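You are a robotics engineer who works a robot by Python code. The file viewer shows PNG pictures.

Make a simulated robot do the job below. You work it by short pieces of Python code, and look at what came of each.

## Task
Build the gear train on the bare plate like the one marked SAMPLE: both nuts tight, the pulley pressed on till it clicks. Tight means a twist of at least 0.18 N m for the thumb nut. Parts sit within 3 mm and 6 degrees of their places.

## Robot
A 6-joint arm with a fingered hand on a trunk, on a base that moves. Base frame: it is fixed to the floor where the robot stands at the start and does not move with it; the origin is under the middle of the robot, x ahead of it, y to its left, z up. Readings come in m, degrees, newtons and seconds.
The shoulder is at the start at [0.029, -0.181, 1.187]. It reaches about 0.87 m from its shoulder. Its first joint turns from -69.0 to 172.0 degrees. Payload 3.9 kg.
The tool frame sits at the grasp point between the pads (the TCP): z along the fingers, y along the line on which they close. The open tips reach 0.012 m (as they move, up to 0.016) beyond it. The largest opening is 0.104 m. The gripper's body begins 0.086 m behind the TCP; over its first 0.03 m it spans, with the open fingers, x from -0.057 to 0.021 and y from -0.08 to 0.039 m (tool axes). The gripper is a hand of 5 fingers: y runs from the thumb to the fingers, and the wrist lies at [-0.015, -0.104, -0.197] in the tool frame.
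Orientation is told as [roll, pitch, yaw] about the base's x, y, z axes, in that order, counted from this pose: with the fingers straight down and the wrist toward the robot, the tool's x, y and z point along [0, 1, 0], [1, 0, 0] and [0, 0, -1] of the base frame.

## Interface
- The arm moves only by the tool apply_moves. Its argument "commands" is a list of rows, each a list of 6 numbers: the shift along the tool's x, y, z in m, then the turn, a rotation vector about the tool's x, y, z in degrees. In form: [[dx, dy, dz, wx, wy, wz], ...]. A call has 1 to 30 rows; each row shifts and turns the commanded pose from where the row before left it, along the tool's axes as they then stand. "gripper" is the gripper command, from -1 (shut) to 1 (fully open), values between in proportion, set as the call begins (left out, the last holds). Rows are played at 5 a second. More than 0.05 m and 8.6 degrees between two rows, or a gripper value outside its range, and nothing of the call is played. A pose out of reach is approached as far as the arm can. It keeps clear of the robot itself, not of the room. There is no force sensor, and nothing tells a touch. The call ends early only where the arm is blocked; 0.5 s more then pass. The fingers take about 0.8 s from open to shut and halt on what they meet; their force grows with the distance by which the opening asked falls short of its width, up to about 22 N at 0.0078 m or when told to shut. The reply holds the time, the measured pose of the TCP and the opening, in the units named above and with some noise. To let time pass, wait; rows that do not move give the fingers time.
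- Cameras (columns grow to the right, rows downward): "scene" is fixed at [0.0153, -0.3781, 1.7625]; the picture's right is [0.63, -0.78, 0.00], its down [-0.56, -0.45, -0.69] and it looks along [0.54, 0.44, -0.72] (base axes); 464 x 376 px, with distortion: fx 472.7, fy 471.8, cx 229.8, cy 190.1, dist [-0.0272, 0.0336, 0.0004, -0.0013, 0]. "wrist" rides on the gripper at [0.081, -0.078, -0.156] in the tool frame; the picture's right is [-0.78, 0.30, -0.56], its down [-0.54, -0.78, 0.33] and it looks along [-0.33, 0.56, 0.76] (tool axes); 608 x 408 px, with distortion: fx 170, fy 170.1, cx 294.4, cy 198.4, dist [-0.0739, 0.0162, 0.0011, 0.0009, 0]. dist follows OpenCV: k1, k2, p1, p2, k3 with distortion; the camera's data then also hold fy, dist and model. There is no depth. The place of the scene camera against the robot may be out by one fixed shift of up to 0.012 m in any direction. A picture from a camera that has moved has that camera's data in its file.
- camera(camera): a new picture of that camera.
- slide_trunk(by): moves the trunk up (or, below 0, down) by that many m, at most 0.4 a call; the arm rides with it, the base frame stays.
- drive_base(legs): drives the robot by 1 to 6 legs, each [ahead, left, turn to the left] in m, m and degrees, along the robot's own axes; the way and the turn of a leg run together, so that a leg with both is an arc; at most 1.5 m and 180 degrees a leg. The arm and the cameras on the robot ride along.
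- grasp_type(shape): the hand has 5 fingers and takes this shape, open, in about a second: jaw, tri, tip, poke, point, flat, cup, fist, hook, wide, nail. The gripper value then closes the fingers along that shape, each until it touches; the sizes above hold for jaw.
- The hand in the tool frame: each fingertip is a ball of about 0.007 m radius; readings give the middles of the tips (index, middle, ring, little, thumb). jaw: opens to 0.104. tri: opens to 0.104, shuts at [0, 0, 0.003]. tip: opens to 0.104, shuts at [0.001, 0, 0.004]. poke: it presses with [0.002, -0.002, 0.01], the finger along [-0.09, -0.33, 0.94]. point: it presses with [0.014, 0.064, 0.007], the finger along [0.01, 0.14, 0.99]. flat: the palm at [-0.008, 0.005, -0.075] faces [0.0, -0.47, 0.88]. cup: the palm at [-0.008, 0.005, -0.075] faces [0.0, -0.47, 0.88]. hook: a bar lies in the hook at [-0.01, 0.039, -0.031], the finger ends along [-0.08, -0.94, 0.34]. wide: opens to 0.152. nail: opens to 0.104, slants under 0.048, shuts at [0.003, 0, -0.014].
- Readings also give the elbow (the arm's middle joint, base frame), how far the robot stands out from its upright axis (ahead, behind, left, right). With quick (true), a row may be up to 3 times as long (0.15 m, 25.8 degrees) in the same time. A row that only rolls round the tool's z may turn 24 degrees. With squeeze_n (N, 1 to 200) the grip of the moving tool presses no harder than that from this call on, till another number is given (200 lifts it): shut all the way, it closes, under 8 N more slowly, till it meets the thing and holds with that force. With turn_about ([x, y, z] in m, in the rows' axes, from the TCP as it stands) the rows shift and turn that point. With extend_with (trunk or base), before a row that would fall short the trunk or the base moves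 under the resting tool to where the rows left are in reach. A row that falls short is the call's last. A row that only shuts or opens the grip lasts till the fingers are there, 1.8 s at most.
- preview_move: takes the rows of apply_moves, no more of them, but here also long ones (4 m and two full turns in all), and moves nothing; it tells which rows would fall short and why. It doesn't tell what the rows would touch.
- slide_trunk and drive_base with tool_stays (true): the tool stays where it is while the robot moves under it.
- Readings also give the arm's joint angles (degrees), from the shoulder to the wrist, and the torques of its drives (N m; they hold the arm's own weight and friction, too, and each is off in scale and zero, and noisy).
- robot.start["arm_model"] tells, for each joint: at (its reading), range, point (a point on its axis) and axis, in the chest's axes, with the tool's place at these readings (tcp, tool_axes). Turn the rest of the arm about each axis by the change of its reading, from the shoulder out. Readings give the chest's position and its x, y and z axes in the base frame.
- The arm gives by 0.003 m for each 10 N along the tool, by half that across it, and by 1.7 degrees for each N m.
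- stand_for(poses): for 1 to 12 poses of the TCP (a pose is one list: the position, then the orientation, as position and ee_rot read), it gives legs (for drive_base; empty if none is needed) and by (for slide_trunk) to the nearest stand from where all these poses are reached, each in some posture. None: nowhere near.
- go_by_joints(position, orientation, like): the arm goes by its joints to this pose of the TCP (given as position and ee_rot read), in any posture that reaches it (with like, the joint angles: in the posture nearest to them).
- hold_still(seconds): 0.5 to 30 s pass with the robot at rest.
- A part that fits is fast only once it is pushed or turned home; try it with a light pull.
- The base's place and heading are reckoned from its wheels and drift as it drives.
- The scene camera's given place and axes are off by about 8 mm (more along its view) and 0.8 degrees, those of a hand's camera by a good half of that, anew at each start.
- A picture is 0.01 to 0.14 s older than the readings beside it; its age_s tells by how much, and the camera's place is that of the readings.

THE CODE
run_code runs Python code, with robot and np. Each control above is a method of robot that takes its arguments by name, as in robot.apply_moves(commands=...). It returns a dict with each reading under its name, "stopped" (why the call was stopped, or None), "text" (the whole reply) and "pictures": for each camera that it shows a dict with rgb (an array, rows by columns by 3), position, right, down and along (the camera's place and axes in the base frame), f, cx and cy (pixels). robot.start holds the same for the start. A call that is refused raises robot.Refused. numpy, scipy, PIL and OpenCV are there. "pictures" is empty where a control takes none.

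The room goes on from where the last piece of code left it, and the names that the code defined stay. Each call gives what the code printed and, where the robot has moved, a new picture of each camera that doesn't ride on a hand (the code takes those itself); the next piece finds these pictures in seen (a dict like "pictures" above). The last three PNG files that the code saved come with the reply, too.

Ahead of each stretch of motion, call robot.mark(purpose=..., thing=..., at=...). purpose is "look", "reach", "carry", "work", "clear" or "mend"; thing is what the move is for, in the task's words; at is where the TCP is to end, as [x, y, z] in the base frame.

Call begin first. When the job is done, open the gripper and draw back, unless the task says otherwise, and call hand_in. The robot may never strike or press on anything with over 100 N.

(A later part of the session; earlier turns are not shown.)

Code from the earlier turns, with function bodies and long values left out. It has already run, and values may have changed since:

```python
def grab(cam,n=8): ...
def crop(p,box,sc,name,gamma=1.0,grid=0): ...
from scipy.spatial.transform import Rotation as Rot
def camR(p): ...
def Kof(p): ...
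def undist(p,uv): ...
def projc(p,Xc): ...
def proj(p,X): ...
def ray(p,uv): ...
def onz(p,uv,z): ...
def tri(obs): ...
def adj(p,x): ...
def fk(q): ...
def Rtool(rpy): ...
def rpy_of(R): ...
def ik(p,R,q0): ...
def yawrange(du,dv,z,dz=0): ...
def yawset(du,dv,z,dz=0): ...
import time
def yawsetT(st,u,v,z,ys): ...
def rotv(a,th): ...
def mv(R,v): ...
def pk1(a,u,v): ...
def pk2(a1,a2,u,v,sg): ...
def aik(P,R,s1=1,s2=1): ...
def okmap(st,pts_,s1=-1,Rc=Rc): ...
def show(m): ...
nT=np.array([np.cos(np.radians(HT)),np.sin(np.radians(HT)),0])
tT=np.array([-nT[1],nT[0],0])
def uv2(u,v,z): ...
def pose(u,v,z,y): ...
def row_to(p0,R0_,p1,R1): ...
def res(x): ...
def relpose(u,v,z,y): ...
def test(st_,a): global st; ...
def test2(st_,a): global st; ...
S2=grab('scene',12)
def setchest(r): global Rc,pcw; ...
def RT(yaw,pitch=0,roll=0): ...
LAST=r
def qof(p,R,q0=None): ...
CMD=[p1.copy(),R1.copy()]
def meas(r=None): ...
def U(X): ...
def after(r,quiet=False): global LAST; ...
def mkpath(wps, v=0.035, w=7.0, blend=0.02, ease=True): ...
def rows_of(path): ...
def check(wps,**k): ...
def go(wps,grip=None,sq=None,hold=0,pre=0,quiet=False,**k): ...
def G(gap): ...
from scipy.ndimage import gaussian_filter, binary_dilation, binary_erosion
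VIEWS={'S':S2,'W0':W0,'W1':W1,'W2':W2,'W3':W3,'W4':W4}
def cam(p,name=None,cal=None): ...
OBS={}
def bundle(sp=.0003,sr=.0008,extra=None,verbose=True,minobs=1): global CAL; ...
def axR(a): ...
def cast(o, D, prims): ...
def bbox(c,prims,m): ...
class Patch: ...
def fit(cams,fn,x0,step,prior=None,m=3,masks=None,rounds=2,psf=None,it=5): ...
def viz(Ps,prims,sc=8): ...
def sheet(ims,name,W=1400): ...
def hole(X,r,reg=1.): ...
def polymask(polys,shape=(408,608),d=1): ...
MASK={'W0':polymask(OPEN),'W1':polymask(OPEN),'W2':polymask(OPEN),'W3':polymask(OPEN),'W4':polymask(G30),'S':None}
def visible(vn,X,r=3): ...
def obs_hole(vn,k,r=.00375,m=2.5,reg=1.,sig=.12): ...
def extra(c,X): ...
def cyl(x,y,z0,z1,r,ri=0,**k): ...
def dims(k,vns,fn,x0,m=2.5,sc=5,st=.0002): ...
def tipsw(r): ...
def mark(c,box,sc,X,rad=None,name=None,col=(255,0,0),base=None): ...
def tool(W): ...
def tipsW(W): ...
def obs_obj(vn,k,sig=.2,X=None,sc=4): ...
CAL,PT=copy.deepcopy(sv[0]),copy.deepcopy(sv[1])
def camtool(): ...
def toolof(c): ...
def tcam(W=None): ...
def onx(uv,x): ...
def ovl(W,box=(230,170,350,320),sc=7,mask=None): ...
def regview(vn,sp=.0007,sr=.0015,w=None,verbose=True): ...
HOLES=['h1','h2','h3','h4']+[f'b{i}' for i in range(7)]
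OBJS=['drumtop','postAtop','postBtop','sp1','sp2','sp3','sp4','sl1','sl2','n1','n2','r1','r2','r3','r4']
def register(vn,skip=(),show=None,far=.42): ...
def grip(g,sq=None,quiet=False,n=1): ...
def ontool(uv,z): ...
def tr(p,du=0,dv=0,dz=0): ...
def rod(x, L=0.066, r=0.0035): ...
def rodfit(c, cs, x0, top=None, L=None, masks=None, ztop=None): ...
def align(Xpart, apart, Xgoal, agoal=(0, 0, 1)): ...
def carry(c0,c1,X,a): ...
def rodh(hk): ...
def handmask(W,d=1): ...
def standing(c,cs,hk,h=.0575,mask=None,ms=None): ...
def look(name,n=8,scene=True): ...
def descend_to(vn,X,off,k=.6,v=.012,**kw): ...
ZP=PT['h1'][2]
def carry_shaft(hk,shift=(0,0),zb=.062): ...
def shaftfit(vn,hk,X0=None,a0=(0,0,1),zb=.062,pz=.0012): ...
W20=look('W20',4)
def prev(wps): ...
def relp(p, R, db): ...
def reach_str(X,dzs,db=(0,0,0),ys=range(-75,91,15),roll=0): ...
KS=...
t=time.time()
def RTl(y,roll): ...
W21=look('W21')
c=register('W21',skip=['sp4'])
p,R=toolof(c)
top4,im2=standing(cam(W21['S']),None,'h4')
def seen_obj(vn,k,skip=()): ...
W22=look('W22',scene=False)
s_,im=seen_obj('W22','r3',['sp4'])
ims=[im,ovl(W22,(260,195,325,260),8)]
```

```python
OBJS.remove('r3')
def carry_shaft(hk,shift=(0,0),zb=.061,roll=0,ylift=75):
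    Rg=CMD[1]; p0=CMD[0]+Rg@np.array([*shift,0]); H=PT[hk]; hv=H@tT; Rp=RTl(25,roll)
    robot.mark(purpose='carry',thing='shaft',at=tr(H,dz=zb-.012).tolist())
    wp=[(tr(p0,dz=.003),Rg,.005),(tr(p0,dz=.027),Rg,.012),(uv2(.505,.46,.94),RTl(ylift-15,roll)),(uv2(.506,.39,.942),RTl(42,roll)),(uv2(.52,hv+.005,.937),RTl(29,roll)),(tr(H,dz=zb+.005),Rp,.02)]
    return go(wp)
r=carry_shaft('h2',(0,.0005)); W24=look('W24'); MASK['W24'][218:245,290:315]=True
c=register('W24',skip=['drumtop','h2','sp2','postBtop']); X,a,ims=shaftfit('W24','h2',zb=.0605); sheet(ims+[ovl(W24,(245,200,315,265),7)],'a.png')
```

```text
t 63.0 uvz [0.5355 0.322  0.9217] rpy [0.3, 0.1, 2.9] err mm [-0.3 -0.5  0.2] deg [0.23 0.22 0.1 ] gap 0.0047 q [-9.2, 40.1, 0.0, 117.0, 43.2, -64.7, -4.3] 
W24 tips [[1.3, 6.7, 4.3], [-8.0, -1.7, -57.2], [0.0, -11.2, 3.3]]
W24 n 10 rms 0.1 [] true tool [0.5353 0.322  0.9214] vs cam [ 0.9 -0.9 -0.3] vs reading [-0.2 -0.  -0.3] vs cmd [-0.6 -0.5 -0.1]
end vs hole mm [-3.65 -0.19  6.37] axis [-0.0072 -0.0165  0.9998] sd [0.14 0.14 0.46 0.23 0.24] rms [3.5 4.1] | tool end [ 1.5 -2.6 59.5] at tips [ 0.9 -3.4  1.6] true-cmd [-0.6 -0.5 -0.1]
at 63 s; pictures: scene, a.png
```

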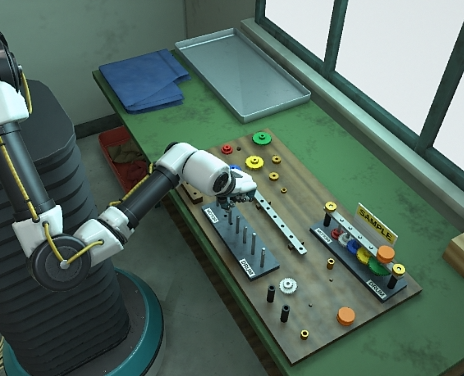

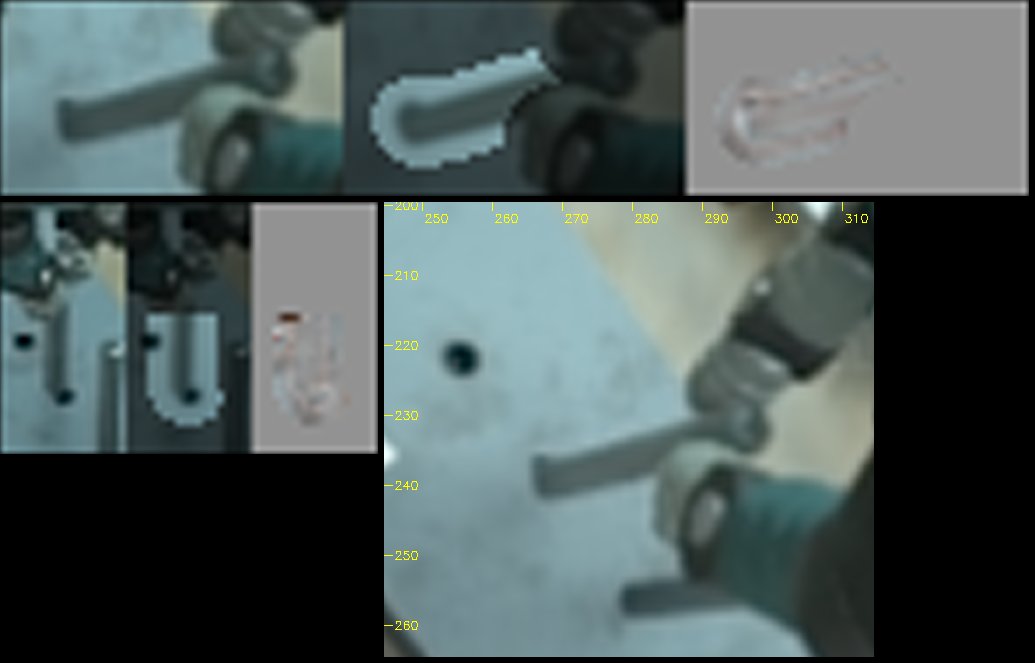

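```python
NV=[24]
def nl(n=8,scene=True):
    NV[0]+=1; vn=f'W{NV[0]}'; return vn,look(vn,n,scene)
def insert_shaft(vn0,X,a,hk):
    pn,Rn=align(X,(a+[0,0,1])/2 if abs(a[2])>.9995 else a,tr(PT[hk],dz=.003)); c0=cam(VIEWS[vn0],vn0)
    go([(pn,Rn,.004)],w=2); vn,W=nl(); MASK[vn][218:245,290:315]=True; c=register(vn,skip=['drumtop',hk,'sp2','postBtop'])
    Xp,ap=carry(c0,c,X,a); print('pred',(U(Xp-PT[hk])*1e3).round(2)); X2,a2,ims=shaftfit(vn,hk,Xp,pz=.0005)
    d=(X2*.7+Xp*.3)-PT[hk]
    if np.hypot(*d[:2])>.002 or np.linalg.norm(X2-Xp)>.0016: sheet(ims,'a.png'); print('check'); return None
    pn=CMD[0]-[d[0],d[1],.0005]-.0003*nT; go([(pn,CMD[1],.002),(tr(pn,dz=-d[2]-.004),CMD[1],.003)]); c0=c
    vn,W=nl(); c=register(vn,skip=['drumtop',hk,'sp2','postBtop']); Xp,ap=carry(c0,c,X2,a2); print('pred',(U(Xp-PT[hk])*1e3).round(2))
    o=ovl(W,(250,205,315,260),10); mark(c,(250,205,315,260),10,[PT[hk],Xp+ap*.07],.004,base=o); u=proj(cam(S2),PT[hk])[0].astype(int)
    sheet(ims+[o,crop(W['S'],(u[0]-18,u[1]-30,u[0]+18,u[1]+10),12,None,.7,10)],'a.png'); return Xp-PT[hk]
d=insert_shaft('W24',X,a,'h2')
```

```text
t 63.7 uvz [0.5387 0.3228 0.9172] rpy [-0.2, 0.1, 2.9] err mm [-1.1 -0.4 -0.9] deg [ 0.25 -0.2   0.1 ] gap 0.0047 q [-8.1, 38.3, 0.0, 116.0, 41.9, -65.6, -5.7] 
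W25 tips [[1.3, 6.7, 4.3], [-8.0, -1.7, -57.2], [0.0, -11.2, 3.3]]
W25 n 10 rms 0.09 [] true tool [0.5393 0.3224 0.9176] vs cam [-0.4  0.7 -0.8] vs reading [ 0.6 -0.4  0.4] vs cmd [-0.4 -0.8 -0.5]
pred [ 0.42 -0.26  2.55]
end vs hole mm [ 0.51 -0.14  2.71] axis [ 0.0001 -0.0164  0.9999] sd [0.22 0.22 0.42 0.38 0.39] rms [3.3 5.3] | tool end [ 1.6 -2.4 59.4] at tips [ 0.4 -3.   1.4] true-cmd [-0.4 -0.8 -0.5]
t 64.7 uvz [0.5395 0.3233 0.9131] rpy [-0.2, 0.2, 2.8] err mm [ 0.6 -0.1  2.2] deg [ 0.21 -0.11  0.  ] gap 0.0047 q [-8.1, 37.1, 0.0, 115.3, 41.2, -65.4, -6.6] 
W26 tips [[1.3, 6.7, 4.3], [-8.0, -1.7, -57.2], [0.0, -11.2, 3.3]]
W26 n 9 rms 0.09 [] true tool [0.5386 0.3236 0.9113] vs cam [-0.5  0.4  0.9] vs reading [-1.   0.3 -1.8] vs cmd [-0.4  0.2  0.3]
pred [-0.19  1.12 -3.59]
at 65 s; pictures: scene, a.png
```

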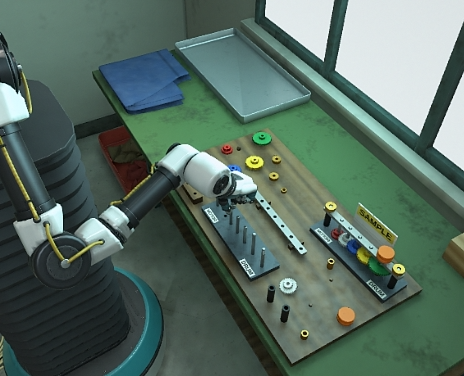

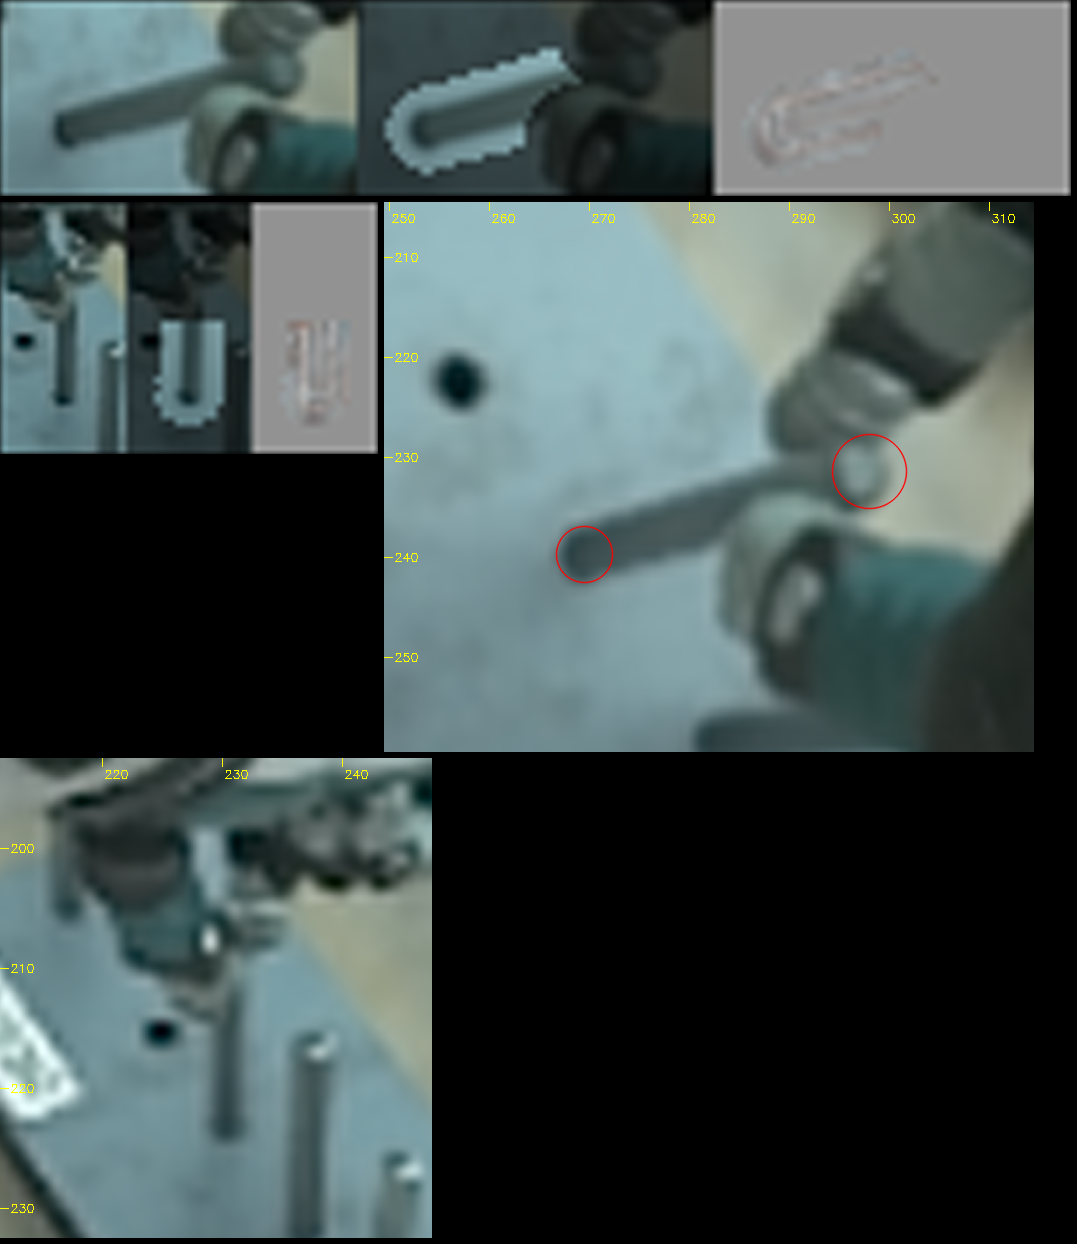

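```python
def seat_shaft(d):
    go([(CMD[0]+[-d[0]*.6,-d[1]*.6,-.0128-d[2]],CMD[1],.004)]); robot.mark(purpose='clear',thing='shaft',at=tr(CMD[0],dz=.04).tolist()); grip(G(.02),quiet=True)
seat_shaft(d); HOLES.remove('h2')
for ro in(13,15,18): print(ro,reach_str(PT['r4'],(.022,-.008),ys=range(55,86,5),roll=ro))
```

```text
t 65.8 uvz [0.5387 0.3238 0.9036] rpy [-0.4, 0.0, 2.9] err mm [-0.4  1.1  1.9] deg [ 0.11 -0.38  0.1 ] gap 0.0047 q [-8.0, 36.1, 0.0, 114.0, 40.8, -64.7, -7.9] 
13 ...##..
15 .####..
18 #####..
at 67 s; pictures: scene
```

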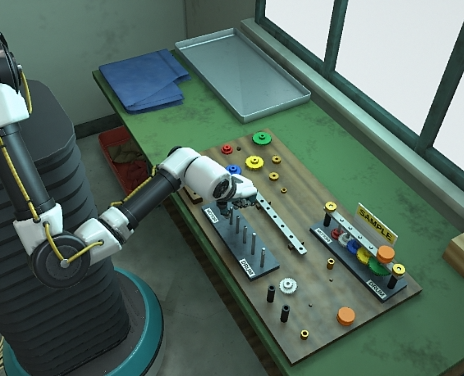

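```python
robot.mark(purpose='reach',thing='fourth shaft',at=tr(PT['r4'],dz=-.008).tolist())
r=go([(tr(CMD[0],dz=.03),CMD[1],.015),(uv2(.52,.36,.946),RTl(35,3)),(uv2(.505,.48,.94),RTl(60,12)),(tr(PT['r4'],dz=.018),RTl(68,15),.025)])
vn,W=nl(); c=register(vn,skip=['postAtop']); p,R=toolof(c); print(R.T@(PT['r4']-p)*1e3,U(PT['r4']-p)*1e3)
top2,ims=standing(cam(W['S']),None,'h2')
sheet([ovl(W,(245,165,345,300),6,MASK[vn])]+ims,'a.png')
```

```text
t 70.2 uvz [0.5046 0.5861 0.9278] rpy [15.1, 0.3, 45.7] err mm [0.6 0.7 0.8] deg [-0.24  0.21 -0.1 ] gap 0.022 q [12.2, -8.9, 0.0, 108.1, 32.4, -110.7, -43.3] 
W27 tips [[0.0, 17.9, 4.2], [-9.0, -4.4, -46.5], [0.2, -17.9, 2.8]]
[-4.4486 -1.0002 19.7881] [ -1.2035  -0.7132 -20.2584]
h2 foot mm [ 0.  -0.6] top mm [ 0.1 -1.7 60.6] rms [5.3]
at 70 s; pictures: scene, a.png
```

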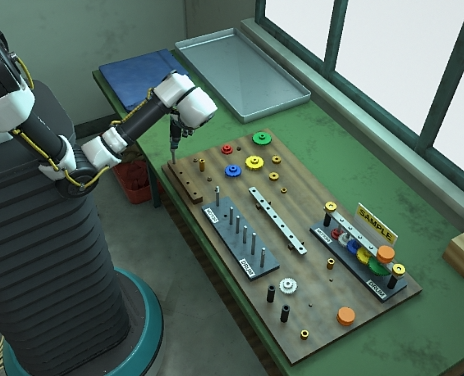

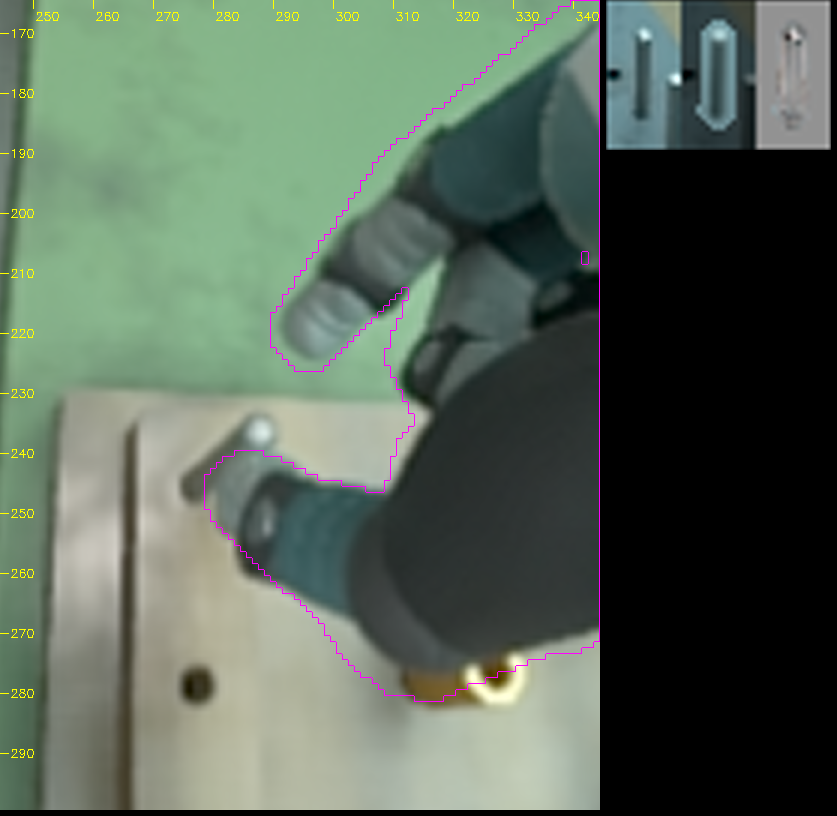

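```python
Xs=onz(c,(287.3,235.9),PT['r4'][2])[0]; print(U(Xs),U(PT['r4'])); PT['r4']=np.r_[(Xs[:2]+PT['r4'][:2])/2,PT['r4'][2]]
pt=tr(PT['r4'],dz=-.012)-CMD[1]@np.array([.0002,-.001,.004]); r=go([(tr(pt,dz=.016),CMD[1],.012),(pt,CMD[1],.012)])
vn,W=nl(scene=False); c=cam(W,vn); p,R=toolof(c); im,x=obs_obj(vn,'r4',sc=6); OBS.pop((vn,'r4')); X=np.r_[x[:2],PT['r4'][2]-.012]; s_=R.T@(X-p); print(s_*1e3,U(p-CMD[0])*1e3,U(p-W['rd'])*1e3)
sheet([im,ovl(W,(260,195,325,260),8)],'a.png')
```

```text
[0.5046 0.5857 0.909 ] [0.504  0.5854 0.909 ]
t 71.4 uvz [0.5047 0.5852 0.902 ] rpy [15.2, 0.2, 45.7] err mm [-1.1 -0.9  1.2] deg [-0.11  0.26 -0.1 ] gap 0.022 q [11.1, -8.3, 0.0, 104.3, 32.1, -106.5, -46.0] 
W28 tips [[0.0, 17.9, 4.2], [-9.0, -4.4, -46.5], [0.2, -17.9, 2.8]]
[-1.1928 -0.0055  4.8772] [-0.869   0.0862  1.2075] [0.2717 0.955  0.0243]
at 71 s; pictures: scene, a.png
```

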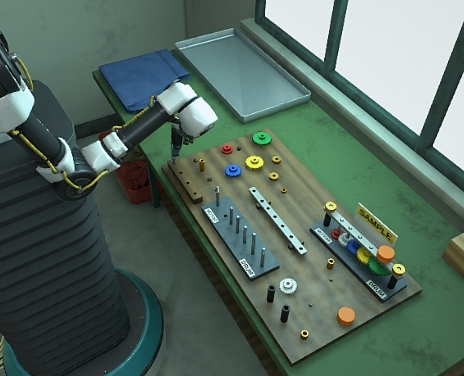

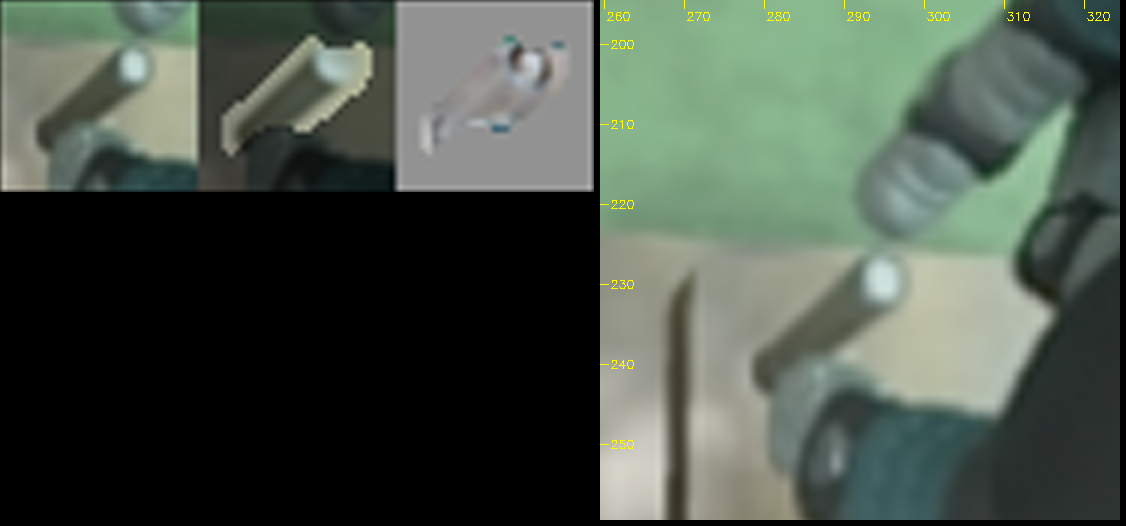

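```python
Xh=onz(c,(294.5,229.2),PT['r4'][2])[0]; s2=R.T@(tr(Xh,dz=-.012)-p); print(s2*1e3)
dx=((s_[0]+s2[0])/2+.0002)-.0002; r=go([(CMD[0]+RT(68)@np.array([dx,.0005,0]),CMD[1])])
vn,W=nl(scene=False); c=cam(W,vn); p,R=toolof(c); im,x=obs_obj(vn,'r4',sc=6); OBS.pop((vn,'r4')); X=np.r_[x[:2],PT['r4'][2]-.012]; s_=R.T@(X-p); print(s_*1e3)
ims=[im,ovl(W,(260,195,325,260),8)]
if abs(s_[0]-.0001)<.0009:
    r=grip(-1,5); vn,W=nl(4,False); ims.append(ovl(W,(260,195,325,260),8))
sheet(ims,'a.png')
```

```text
[-0.393  -0.9825  5.0978]
t 71.9 uvz [0.5069 0.5851 0.9018] rpy [15.1, 0.2, 45.7] err mm [ 0.1 -1.1  1. ] deg [-0.15  0.17 -0.1 ] gap 0.022 q [11.2, -8.3, 0.0, 104.1, 32.1, -106.4, -46.1] 
W29 tips [[0.0, 17.9, 4.2], [-9.0, -4.4, -46.5], [0.2, -17.9, 2.8]]
[ 0.4103 -0.9915  4.0214]
t 73.4 uvz [0.507  0.5851 0.9021] rpy [15.1, 0.2, 45.7] err mm [ 0.2 -1.1  1.3] deg [-0.15  0.17 -0.1 ] gap 0.002 q [11.2, -8.3, 0.0, 104.1, 32.1, -106.4, -46.0] 
W30 tips [[1.0, 7.7, 4.0], [-8.9, -4.4, -51.7], [0.4, -11.6, 3.4]]
at 73 s; pictures: scene, a.png
```

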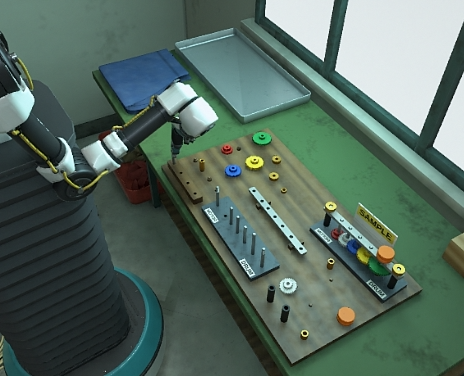

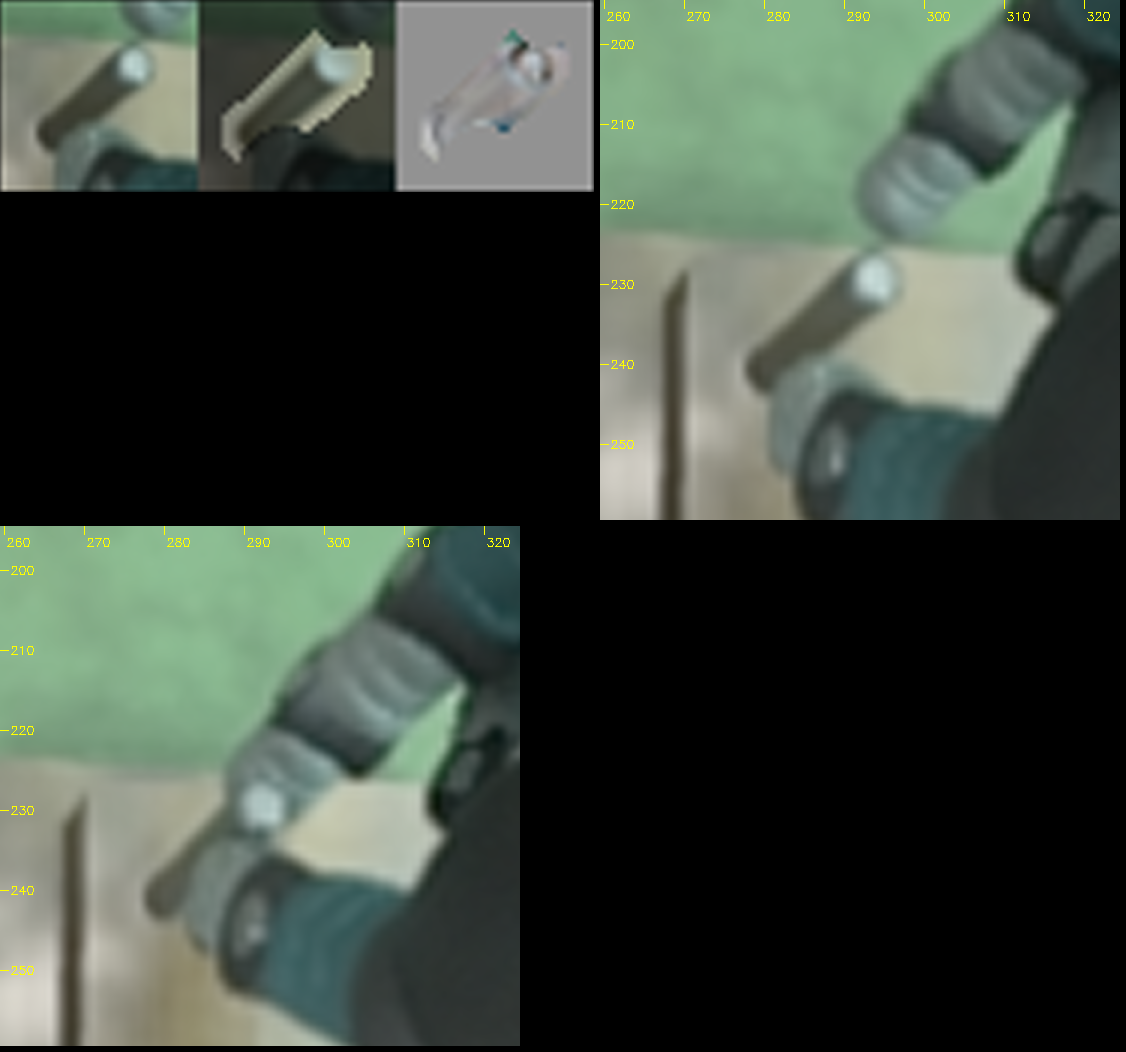

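```python
OBJS.remove('r4')
Rg=CMD[1]; p0=CMD[0]+RT(68)@np.array([-.0008,.0008,0]); H=PT['h1']
robot.mark(purpose='carry',thing='fourth shaft',at=tr(H,dz=.049).tolist())
r=go([(tr(p0,dz=.003),Rg,.005),(tr(p0,dz=.027),Rg,.012),(uv2(.505,.48,.938),RTl(55,15)),(uv2(.504,.39,.94),RTl(36,15)),(uv2(.518,.353,.935),RTl(24,15)),(tr(H,.002,0,.066),RTl(20,15),.02)])
vn,W=nl(); MASK[vn][218:245,290:315]=True
c=register(vn,skip=['drumtop','h1','sp2','postBtop']); p,R=toolof(c)
X,a,ims=shaftfit(vn,'h1',X0=p+R@np.array([.001,-.002,.004])-[0,0,.056]); sheet(ims+[ovl(W,(255,200,325,265),7)],'a.png')
```

```text
t 76.6 uvz [0.5379 0.3499 0.9207] rpy [14.9, 0.2, -2.2] err mm [-0.3 -1.4 -0.8] deg [-0.16  0.15  0.  ] gap 0.0025 q [-6.1, 40.2, 0.0, 113.2, 54.8, -64.8, 2.0] 
W31 tips [[1.0, 7.7, 4.0], [-8.5, -2.2, -57.4], [0.4, -11.6, 3.4]]
W31 n 5 rms 0.16 [] true tool [0.5388 0.3509 0.9208] vs cam [-0.5  1.2  0.2] vs reading [0.9 1.  0.1] vs cmd [ 0.6 -0.4 -0.7]
end vs hole mm [-6.52 -1.71  6.33] axis [0.0782 0.0624 0.995 ] sd [0.29 0.2  0.69 0.47 0.23] rms [5.4 5.1] | tool end [-13.4  -8.8  57.5] at tips [ 3.3 -3.5  2.2] true-cmd [ 0.6 -0.4 -0.7]
at 77 s; pictures: scene, a.png
```

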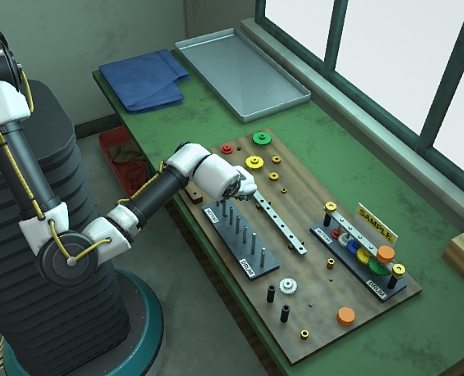

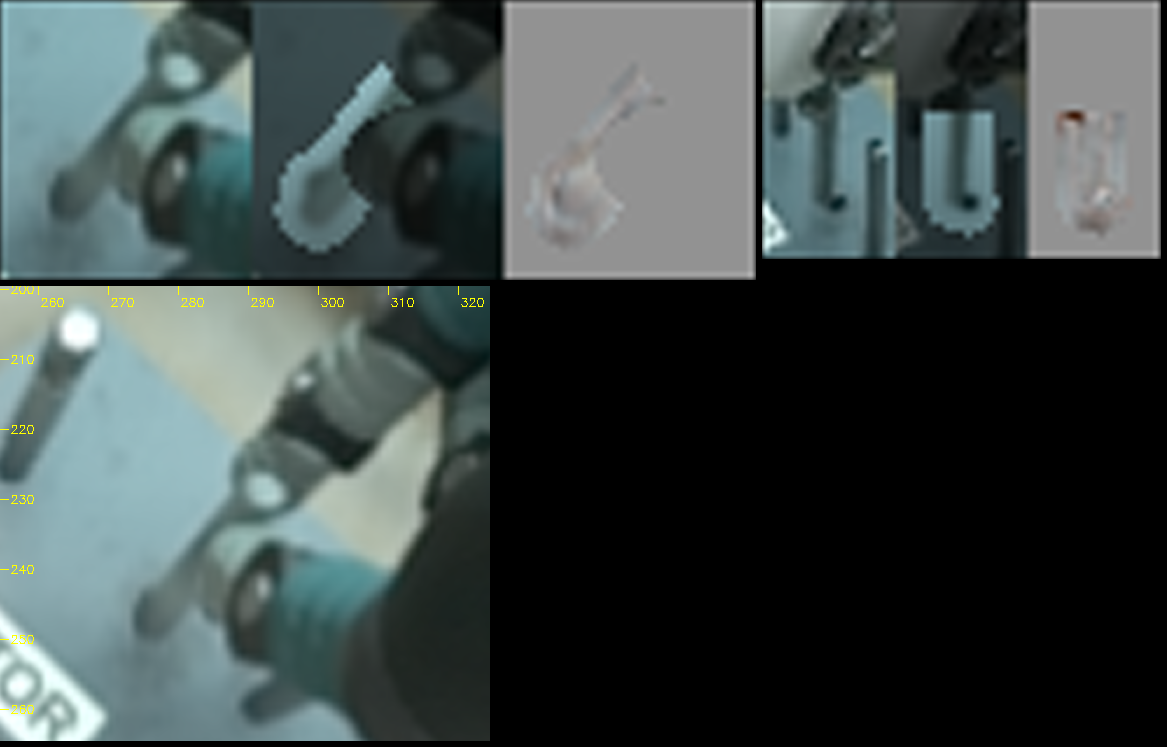

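```python
from scipy.ndimage import map_coordinates
def ortho(c,X,hu,hv,res=.0004,mask=None):
    gu,gv=np.meshgrid(np.arange(-hu,hu+1e-9,res),np.arange(-hv,hv+1e-9,res),indexing='ij'); P=X-gu[...,None]*nT-gv[...,None]*tT; uv=proj(c,P.reshape(-1,3))
    im=np.stack([map_coordinates(c['rgb'][...,k],[uv[:,1],uv[:,0]],order=3,mode='nearest') for k in range(3)],-1).reshape(*gu.shape,3)
    H,W=c['rgb'].shape[:2]; bad=(uv[:,0]<2)|(uv[:,0]>W-3)|(uv[:,1]<2)|(uv[:,1]>H-3)
    if mask is not None: bad|=map_coordinates(mask.astype(np.uint8),[uv[:,1],uv[:,0]],order=0,mode='nearest')>0
    return im,bad.reshape(gu.shape)
ims=[]
for v in('W12','W8','W17','W5'):
    im,b=ortho(cam(VIEWS[v],v),uv2(.52,.285,ZP),.035,.145,.0004); ims.append(crop(im,(0,0,im.shape[1],im.shape[0]),1.8,None,.8))
sheet(ims,'a.png'); print(proj(c,X+a*.07))
```

```text
[[292.6041 228.0449]]
at 77 s; pictures: a.png
```

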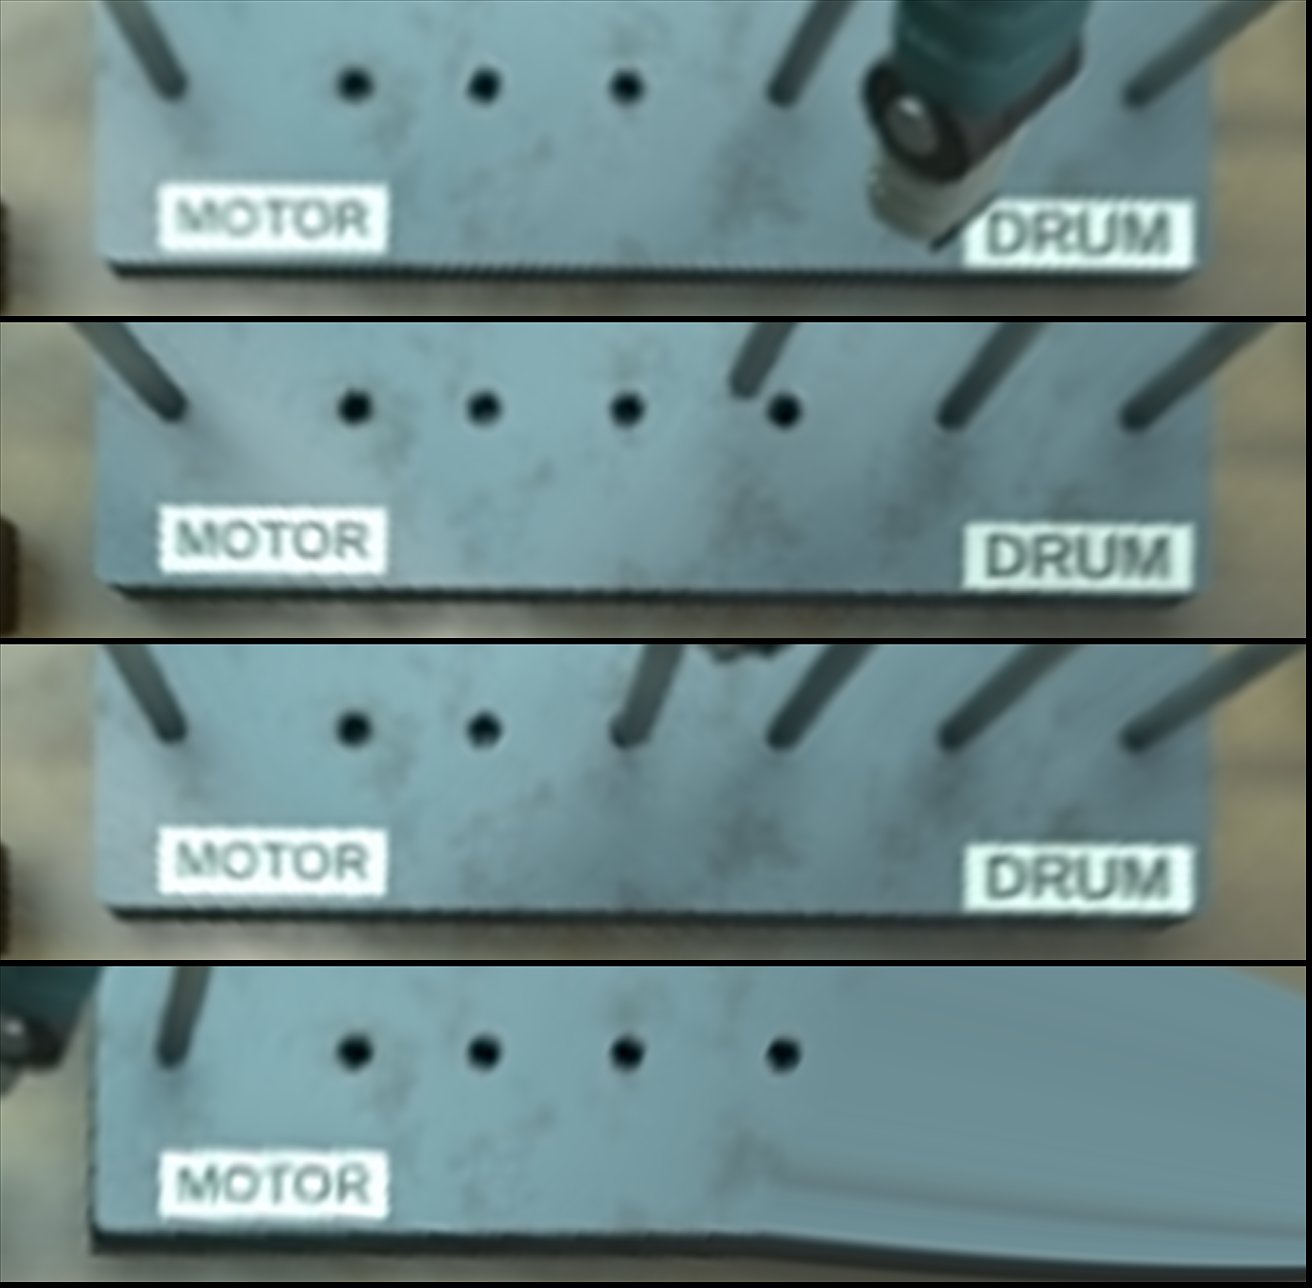

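```python
PATCH={}
def prep(im): return gaussian_filter(im.mean(-1),2.2)
def addpatch(k,X,hu,hv,vn):
    im,b=ortho(cam(VIEWS[vn],vn),X,hu+.002,hv+.002); PATCH[k]=(hu,hv,prep(im)[5:-5,5:-5]); PT[k]=np.array(X); OBS[(vn,k)]=(proj(cam(VIEWS[vn],vn),X)[0],.1)
def obs_patch(vn,k,sig=.1):
    c=cam(VIEWS[vn],vn); hu,hv,T=PATCH[k]; X=PT[k].copy(); gu,gv=np.meshgrid(np.linspace(-1,1,T.shape[0]),np.linspace(-1,1,T.shape[1]),indexing='ij')
    Xc=(X-c['position'])@camR(c)
    if Xc[2]<.05 or np.hypot(*Xc[:2])/Xc[2]>2.2: return None
    for it in range(8):
        im,b=ortho(c,X,hu+.002,hv+.002,mask=MASK.get(vn))
        if b.mean()>.15: return None
        I=prep(im); du,dv=np.gradient(I); ok=~binary_dilation(b,iterations=4)[5:-5,5:-5]; I,du,dv=[z[5:-5,5:-5][ok] for z in(I,du,dv)]
        A=np.c_[du,dv,T[ok],np.ones(ok.sum()),gu[ok],gv[ok]]; co=np.linalg.lstsq(A,I,rcond=None)[0]; X=X+(co[0]*nT+co[1]*tT)*.0004
        if np.hypot(*co[:2])<.02: break
    q=(I-A@co).std()/I.std()
    if q>.35 or np.linalg.norm(X-PT[k])>.004: return None
    OBS[(vn,k)]=(proj(c,X)[0],sig*(1+(q/.15)**2)**.5); return q
for k,(u,v,hu,hv) in {'M1':(.508,.388,.0095,.011),'M2':(.5075,.351,.0095,.011),'D1':(.506,.209,.008,.011),'D2':(.5055,.172,.008,.011)}.items(): addpatch(k,uv2(u,v,PT['h1'][2]),hu,hv,'W17')
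for v in VIEWS:
    if v in MASK and v not in('W17','W0','W1','W2') and any(a_==v for a_,_ in OBS): [obs_patch(v,k) for k in PATCH]
for key in [k for k in OBS if k[1]=='postBtop' and k[0] in('W11','W17')]+[('W8','sp2')]: OBS.pop(key,None)
_extra=extra
def extra(c,X): return np.r_[_extra(c,X),[(X[k][2]-X['h1'][2]-.0002)/.0002 for k in('M1','M2','D1','D2') if k in X]]
def register(vn,skip=(),show=None,far=.42):
    W=VIEWS[vn]; ims=[]
    for rep in range(2):
        for k in PATCH: obs_patch(vn,k)
        for k in HOLES+OBJS:
            if k in skip or np.linalg.norm(PT[k]-W['position'])>far or not visible(vn,PT[k],4): continue
            try:
                if k in HOLES: im=obs_hole(vn,k,r=.004 if k[0]=='h' else .0043,m=2.5 if k[0]=='h' else 1.5,reg=1 if k[0]=='h' else .4,sig=(.1 if k[0]=='h' else .2))
                elif rep: im,_=obs_obj(vn,k)
                if rep: ims.append(im)
            except Exception as ex: print('fail',k,ex)
        if any(a==vn for a,_ in OBS): c=regview(vn,verbose=bool(rep))
    if show: sheet(ims,show)
    return cam(W,vn)
t=time.time(); sd=bundle(sp=.0007,sr=.0015,extra=extra,verbose=False); print(time.time()-t,CAL['m']*1e3,[U(PT[k]) for k in('h1','h4','drumtop','postAtop','postBtop','M1')])
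vn='W31'; c=register(vn,skip=['drumtop','h1','sp2','postBtop']); p,R=toolof(c); print([k for a_,k in OBS if a_==vn])
X,a,ims=shaftfit(vn,'h1',X0=p+R@np.array([-.0134,-.0088,.0575]),pz=.0007); print(proj(c,X+a*.07))
```

```text
16.626715660095215 [-1.3419 -0.8471  2.8796 -2.719   2.14   -5.1756] [array([0.5361, 0.3512, 0.8538]), array([0.5353, 0.2558, 0.8538]), array([0.5355, 0.2182, 0.9282]), array([0.5366, 0.3919, 0.9212]), array([0.5349, 0.1772, 0.9212]), array([0.5076, 0.3877, 0.8539])]
W31 n 9 rms 0.09 [] true tool [0.5389 0.3503 0.9205] vs cam [-0.4  0.6 -0.1] vs reading [ 1.   0.5 -0.2] vs cmd [ 0.8 -1.  -1. ]
['b0', 'postAtop', 'sp4', 'n1', 'n2', 'M1', 'M2', 'D1', 'D2']
end vs hole mm [-6.51 -1.44  7.25] axis [0.0802 0.0587 0.995 ] sd [0.3  0.23 0.48 0.4  0.28] rms [5.5 5. ] | tool end [-12.9  -8.7  58.1] at tips [ 3.7 -3.4  2.8] true-cmd [ 0.8 -1.  -1. ]
[[293.0564 227.6619]]
at 77 s; pictures: none, as the robot has not moved
```

```python
d=insert_shaft('W31',X,a,'h1')
```

```text
t 77.6 uvz [0.5399 0.3484 0.9172] rpy [16.6, -5.1, -2.1] err mm [ 0.1 -0.8 -0.5] deg [-0.13  0.36  0.18] gap 0.0025 q [-9.9, 43.4, 0.0, 112.6, 59.8, -54.6, -0.5] 
W32 tips [[1.0, 7.7, 4.0], [-8.5, -2.2, -57.4], [0.4, -11.6, 3.4]]
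W32 n 9 rms 0.07 [] true tool [0.5406 0.3489 0.9172] vs cam [0.6 0.2 0.1] vs reading [ 0.7  0.5 -0. ] vs cmd [ 0.8 -0.3 -0.5]
pred [-0.12  0.63  3.49]
end vs hole mm [2.94 0.47 3.21] axis [-0.0041  0.0074  1.    ] sd [0.46 0.22 0.47 0.75 0.28] rms [ 5.7 21.2] | tool end [-14.2  -5.9  58.3] at tips [ 2.9 -0.8  3.1] true-cmd [ 0.8 -0.3 -0.5]
check
at 78 s; pictures: scene, a.png
```

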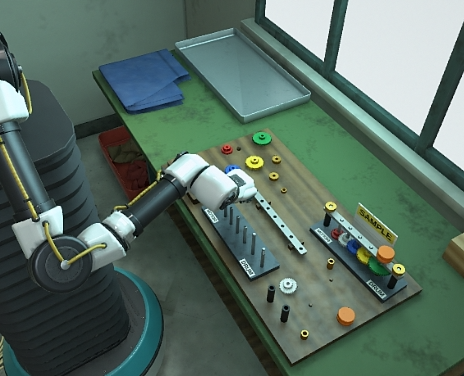

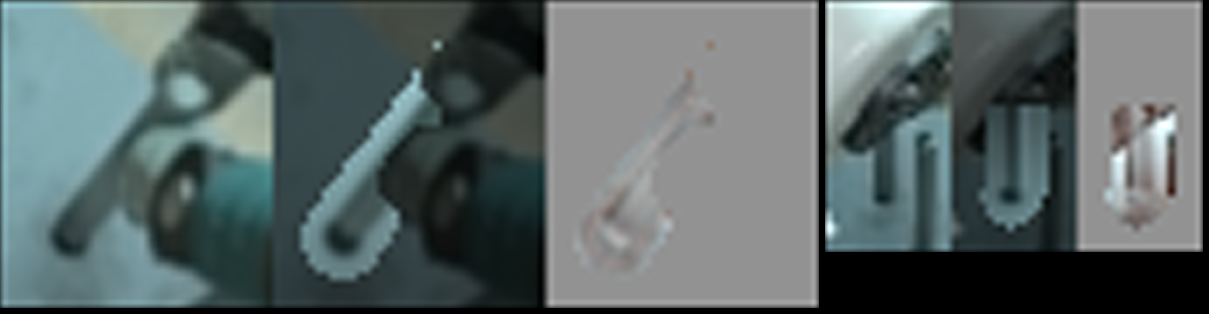

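```python
vn='W32'; W=VIEWS[vn]; c=cam(W,vn); cs=cam(W['S']); Xp,ap=carry(cam(VIEWS['W31'],'W31'),c,X,a)
ms=np.zeros((376,464),bool); ms[:209]=True; ms[:,228:]=True
fn=lambda y:rod(y,.07)+[dict(c=PT['h1'],z0=0,z1=0,r=.004,reg=3.)]
y,s_,Ps,rms=fit([c,cs],fn,[*Xp,0,0],.0002,masks=[MASK[vn],ms],prior=[.002,.002,.0005,.001,.001],rounds=3); print(U(y[:3]-PT['h1'])*1e3,U(np.r_[y[3:]*20,1]),s_*1e3,rms)
sheet(viz(Ps,fn(y),7)+[ovl(VIEWS['W31'],(265,215,305,258),12),ovl(W,(265,215,305,258),12),crop(W['S'],(210,195,240,225),14,None,.7,10)],'a.png')
```

```text
[0.6471 0.5383 3.4247] [0.0017 0.0023 1.    ] [0.3214 0.1616 0.4643 0.5052 0.2281] [5.251  5.3508]
at 78 s; pictures: a.png
```

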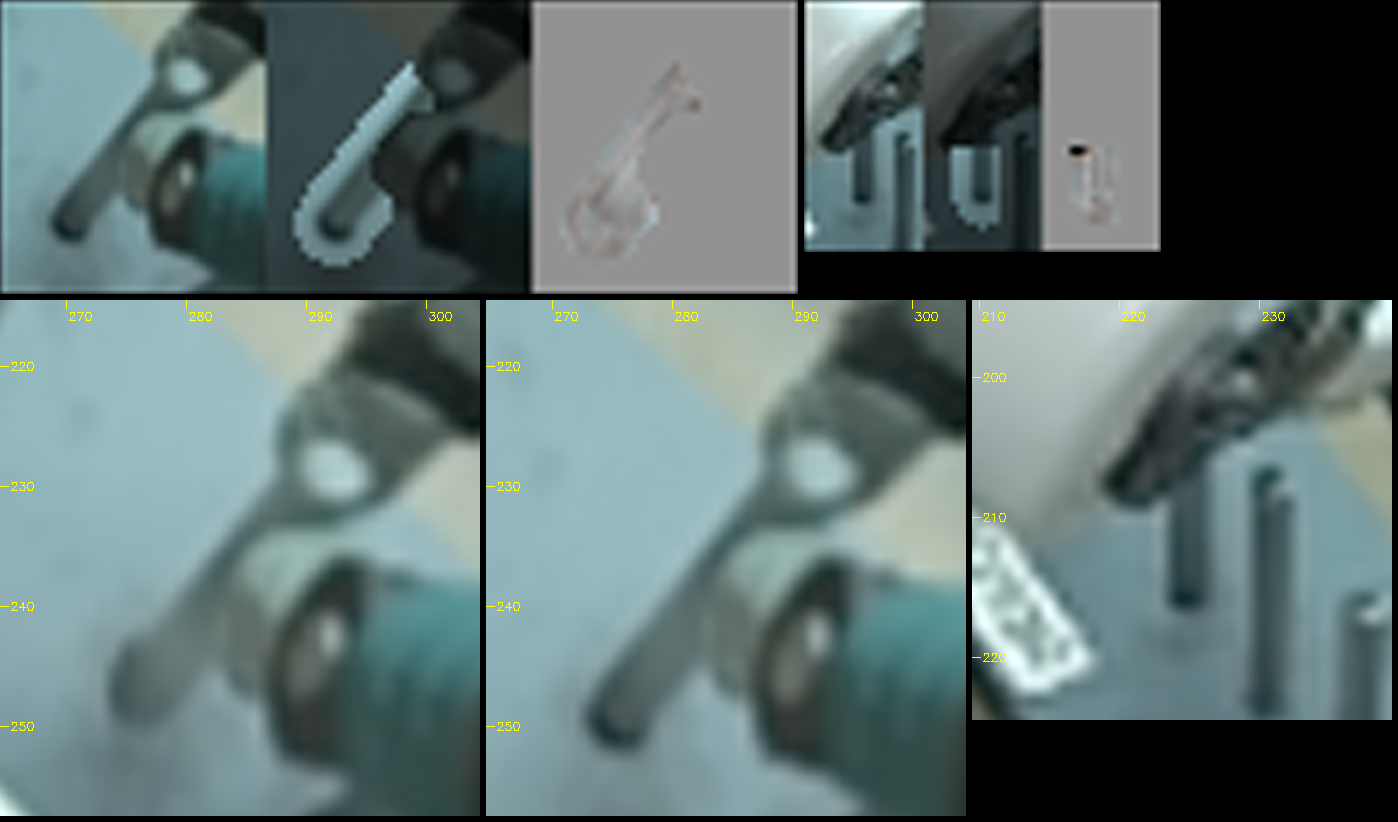

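```python
X2=(y[:3]*.6+Xp*.4); a2=np.array([0,0,1.]); d=X2-PT['h1']; pn=CMD[0]-[d[0],d[1],.0005]; c0=c
go([(pn,CMD[1],.002),(tr(pn,dz=-d[2]-.004),CMD[1],.003)])
vn,W=nl(); c=register(vn,skip=['drumtop','h1','sp2','postBtop']); Xp,ap=carry(c0,c,X2,a2); d=Xp-PT['h1']; print('pred',(U(d)*1e3).round(2))
o=ovl(W,(265,215,305,258),12); mark(c,(265,215,305,258),12,[PT['h1'],Xp+ap*.07],.004,base=o); sheet([o,crop(W['S'],(210,195,240,225),14,None,.7,10)],'a.png')
```

```text
t 78.9 uvz [0.538  0.3472 0.9096] rpy [16.7, -5.1, -2.2] err mm [-1.5 -1.4 -0.2] deg [-0.03  0.39  0.09] gap 0.004 q [-10.2, 42.8, 0.0, 111.7, 59.8, -54.1, -1.7] 
W33 tips [[1.5, 5.3, 4.1], [-8.5, -2.2, -57.4], [0.4, -11.6, 3.4]]
W33 n 9 rms 0.09 [] true tool [0.5389 0.3477 0.9098] vs cam [ 0.2  0.9 -0.3] vs reading [0.9 0.5 0.2] vs cmd [-0.6 -0.9  0. ]
pred [-1.35 -0.52 -3.93]
at 79 s; pictures: scene, a.png
```

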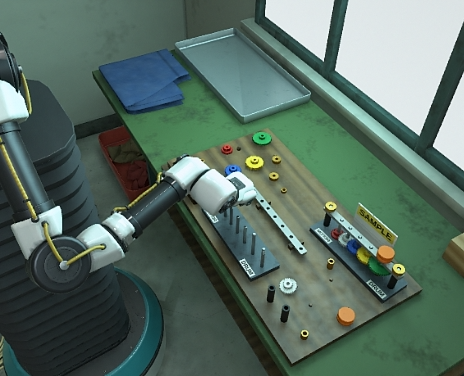

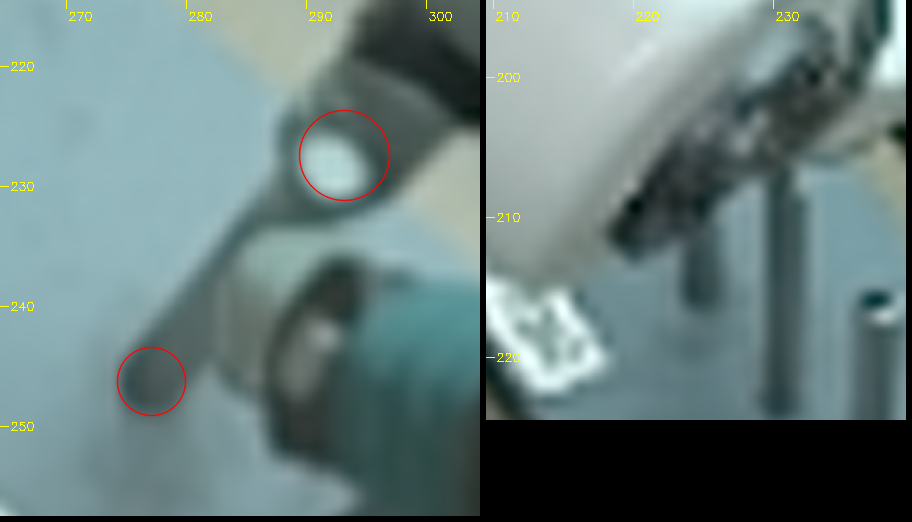

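```python
seat_shaft(d); HOLES.remove('h1'); ZP=PT['h1'][2]; ZB=ZP-.012
def gear(x,y,z0,R,rp,tw=.006,hp=.0135,a=None):
    k={} if a is None else {'a':a}; c=np.array([x,y,z0])
    return [dict(c=c,z0=0,z1=tw,r=R,ri=0,reg=.5,**k),dict(c=c,z0=tw,z1=hp,r=rp,ri=.0042,**k)]
GE={}; ims=[]
for k,vns,R_ in[('white',['W3','W4','W8','S'],.021),('blue',['W4','W12','W8','W24','S'],.023),('yel',['W4','W12','W24','S'],.025),('green',['W4','W12','W24','S'],.027),('red',['W4','W12','W24','S'],.016)]:
    vns=[v for v in vns if visible(v,PT[k],8)]; X=PT[k]
    x,im=dims(k,vns,lambda x:gear(x[0],x[1],ZB+x[2],x[5],x[6],x[3]-x[2],x[4]-x[2]),[X[0],X[1],X[2]-ZB-.0135,X[2]-ZB-.0075,X[2]-ZB,R_,.009],sc=3); GE[k]=x; ims+=im[:2]
sheet(ims,'a.png')
```

```text
t 79.8 uvz [0.5396 0.3483 0.9037] rpy [16.6, -5.4, -2.3] err mm [-0.7 -0.6  2.8] deg [-0.03  0.07 -0.02] gap 0.0044 q [-9.6, 41.4, 0.0, 110.6, 59.5, -54.4, -3.0] 
white ['W3', 'W4', 'W8', 'S'] uv [0.5609 0.1071] [ 1.6  8.3 14.8 19.1 10.7] +- [0.06 0.13 0.43 0.17 0.23 0.08 0.11] rms [12.1 13.  11.1 13.8]
blue ['W4', 'W12', 'W8', 'W24', 'S'] uv [0.6367 0.4879] [-2.  10.  19.1 22.  10.4] +- [0.21 0.08 0.63 0.21 0.23 0.07 0.11] rms [7.7 8.5 7.4 8.7 9.2]
yel ['W4', 'W12', 'W24', 'S'] uv [0.706  0.4875] [-1.  10.5 19.3 25.3 10.4] +- [0.21 0.07 0.55 0.18 0.21 0.07 0.14] rms [ 8.6  7.9  8.5 10.4]
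green ['W4', 'W12', 'W24', 'S'] uv [0.7798 0.5659] [ 6.  11.2 19.6 27.5  9.4] +- [0.26 0.11 0.26 0.25 0.26 0.16 0.21] rms [6.7 7.1 7.2 8.6]
red ['W4', 'W12', 'W24', 'S'] uv [0.6671 0.5775] [-0.1  5.5 14.2 16.5 10.3] +- [0.22 0.11 0.3  0.24 0.21 0.13 0.13] rms [5.4 4.4 5.2 7.4]
at 81 s; pictures: scene, a.png
```

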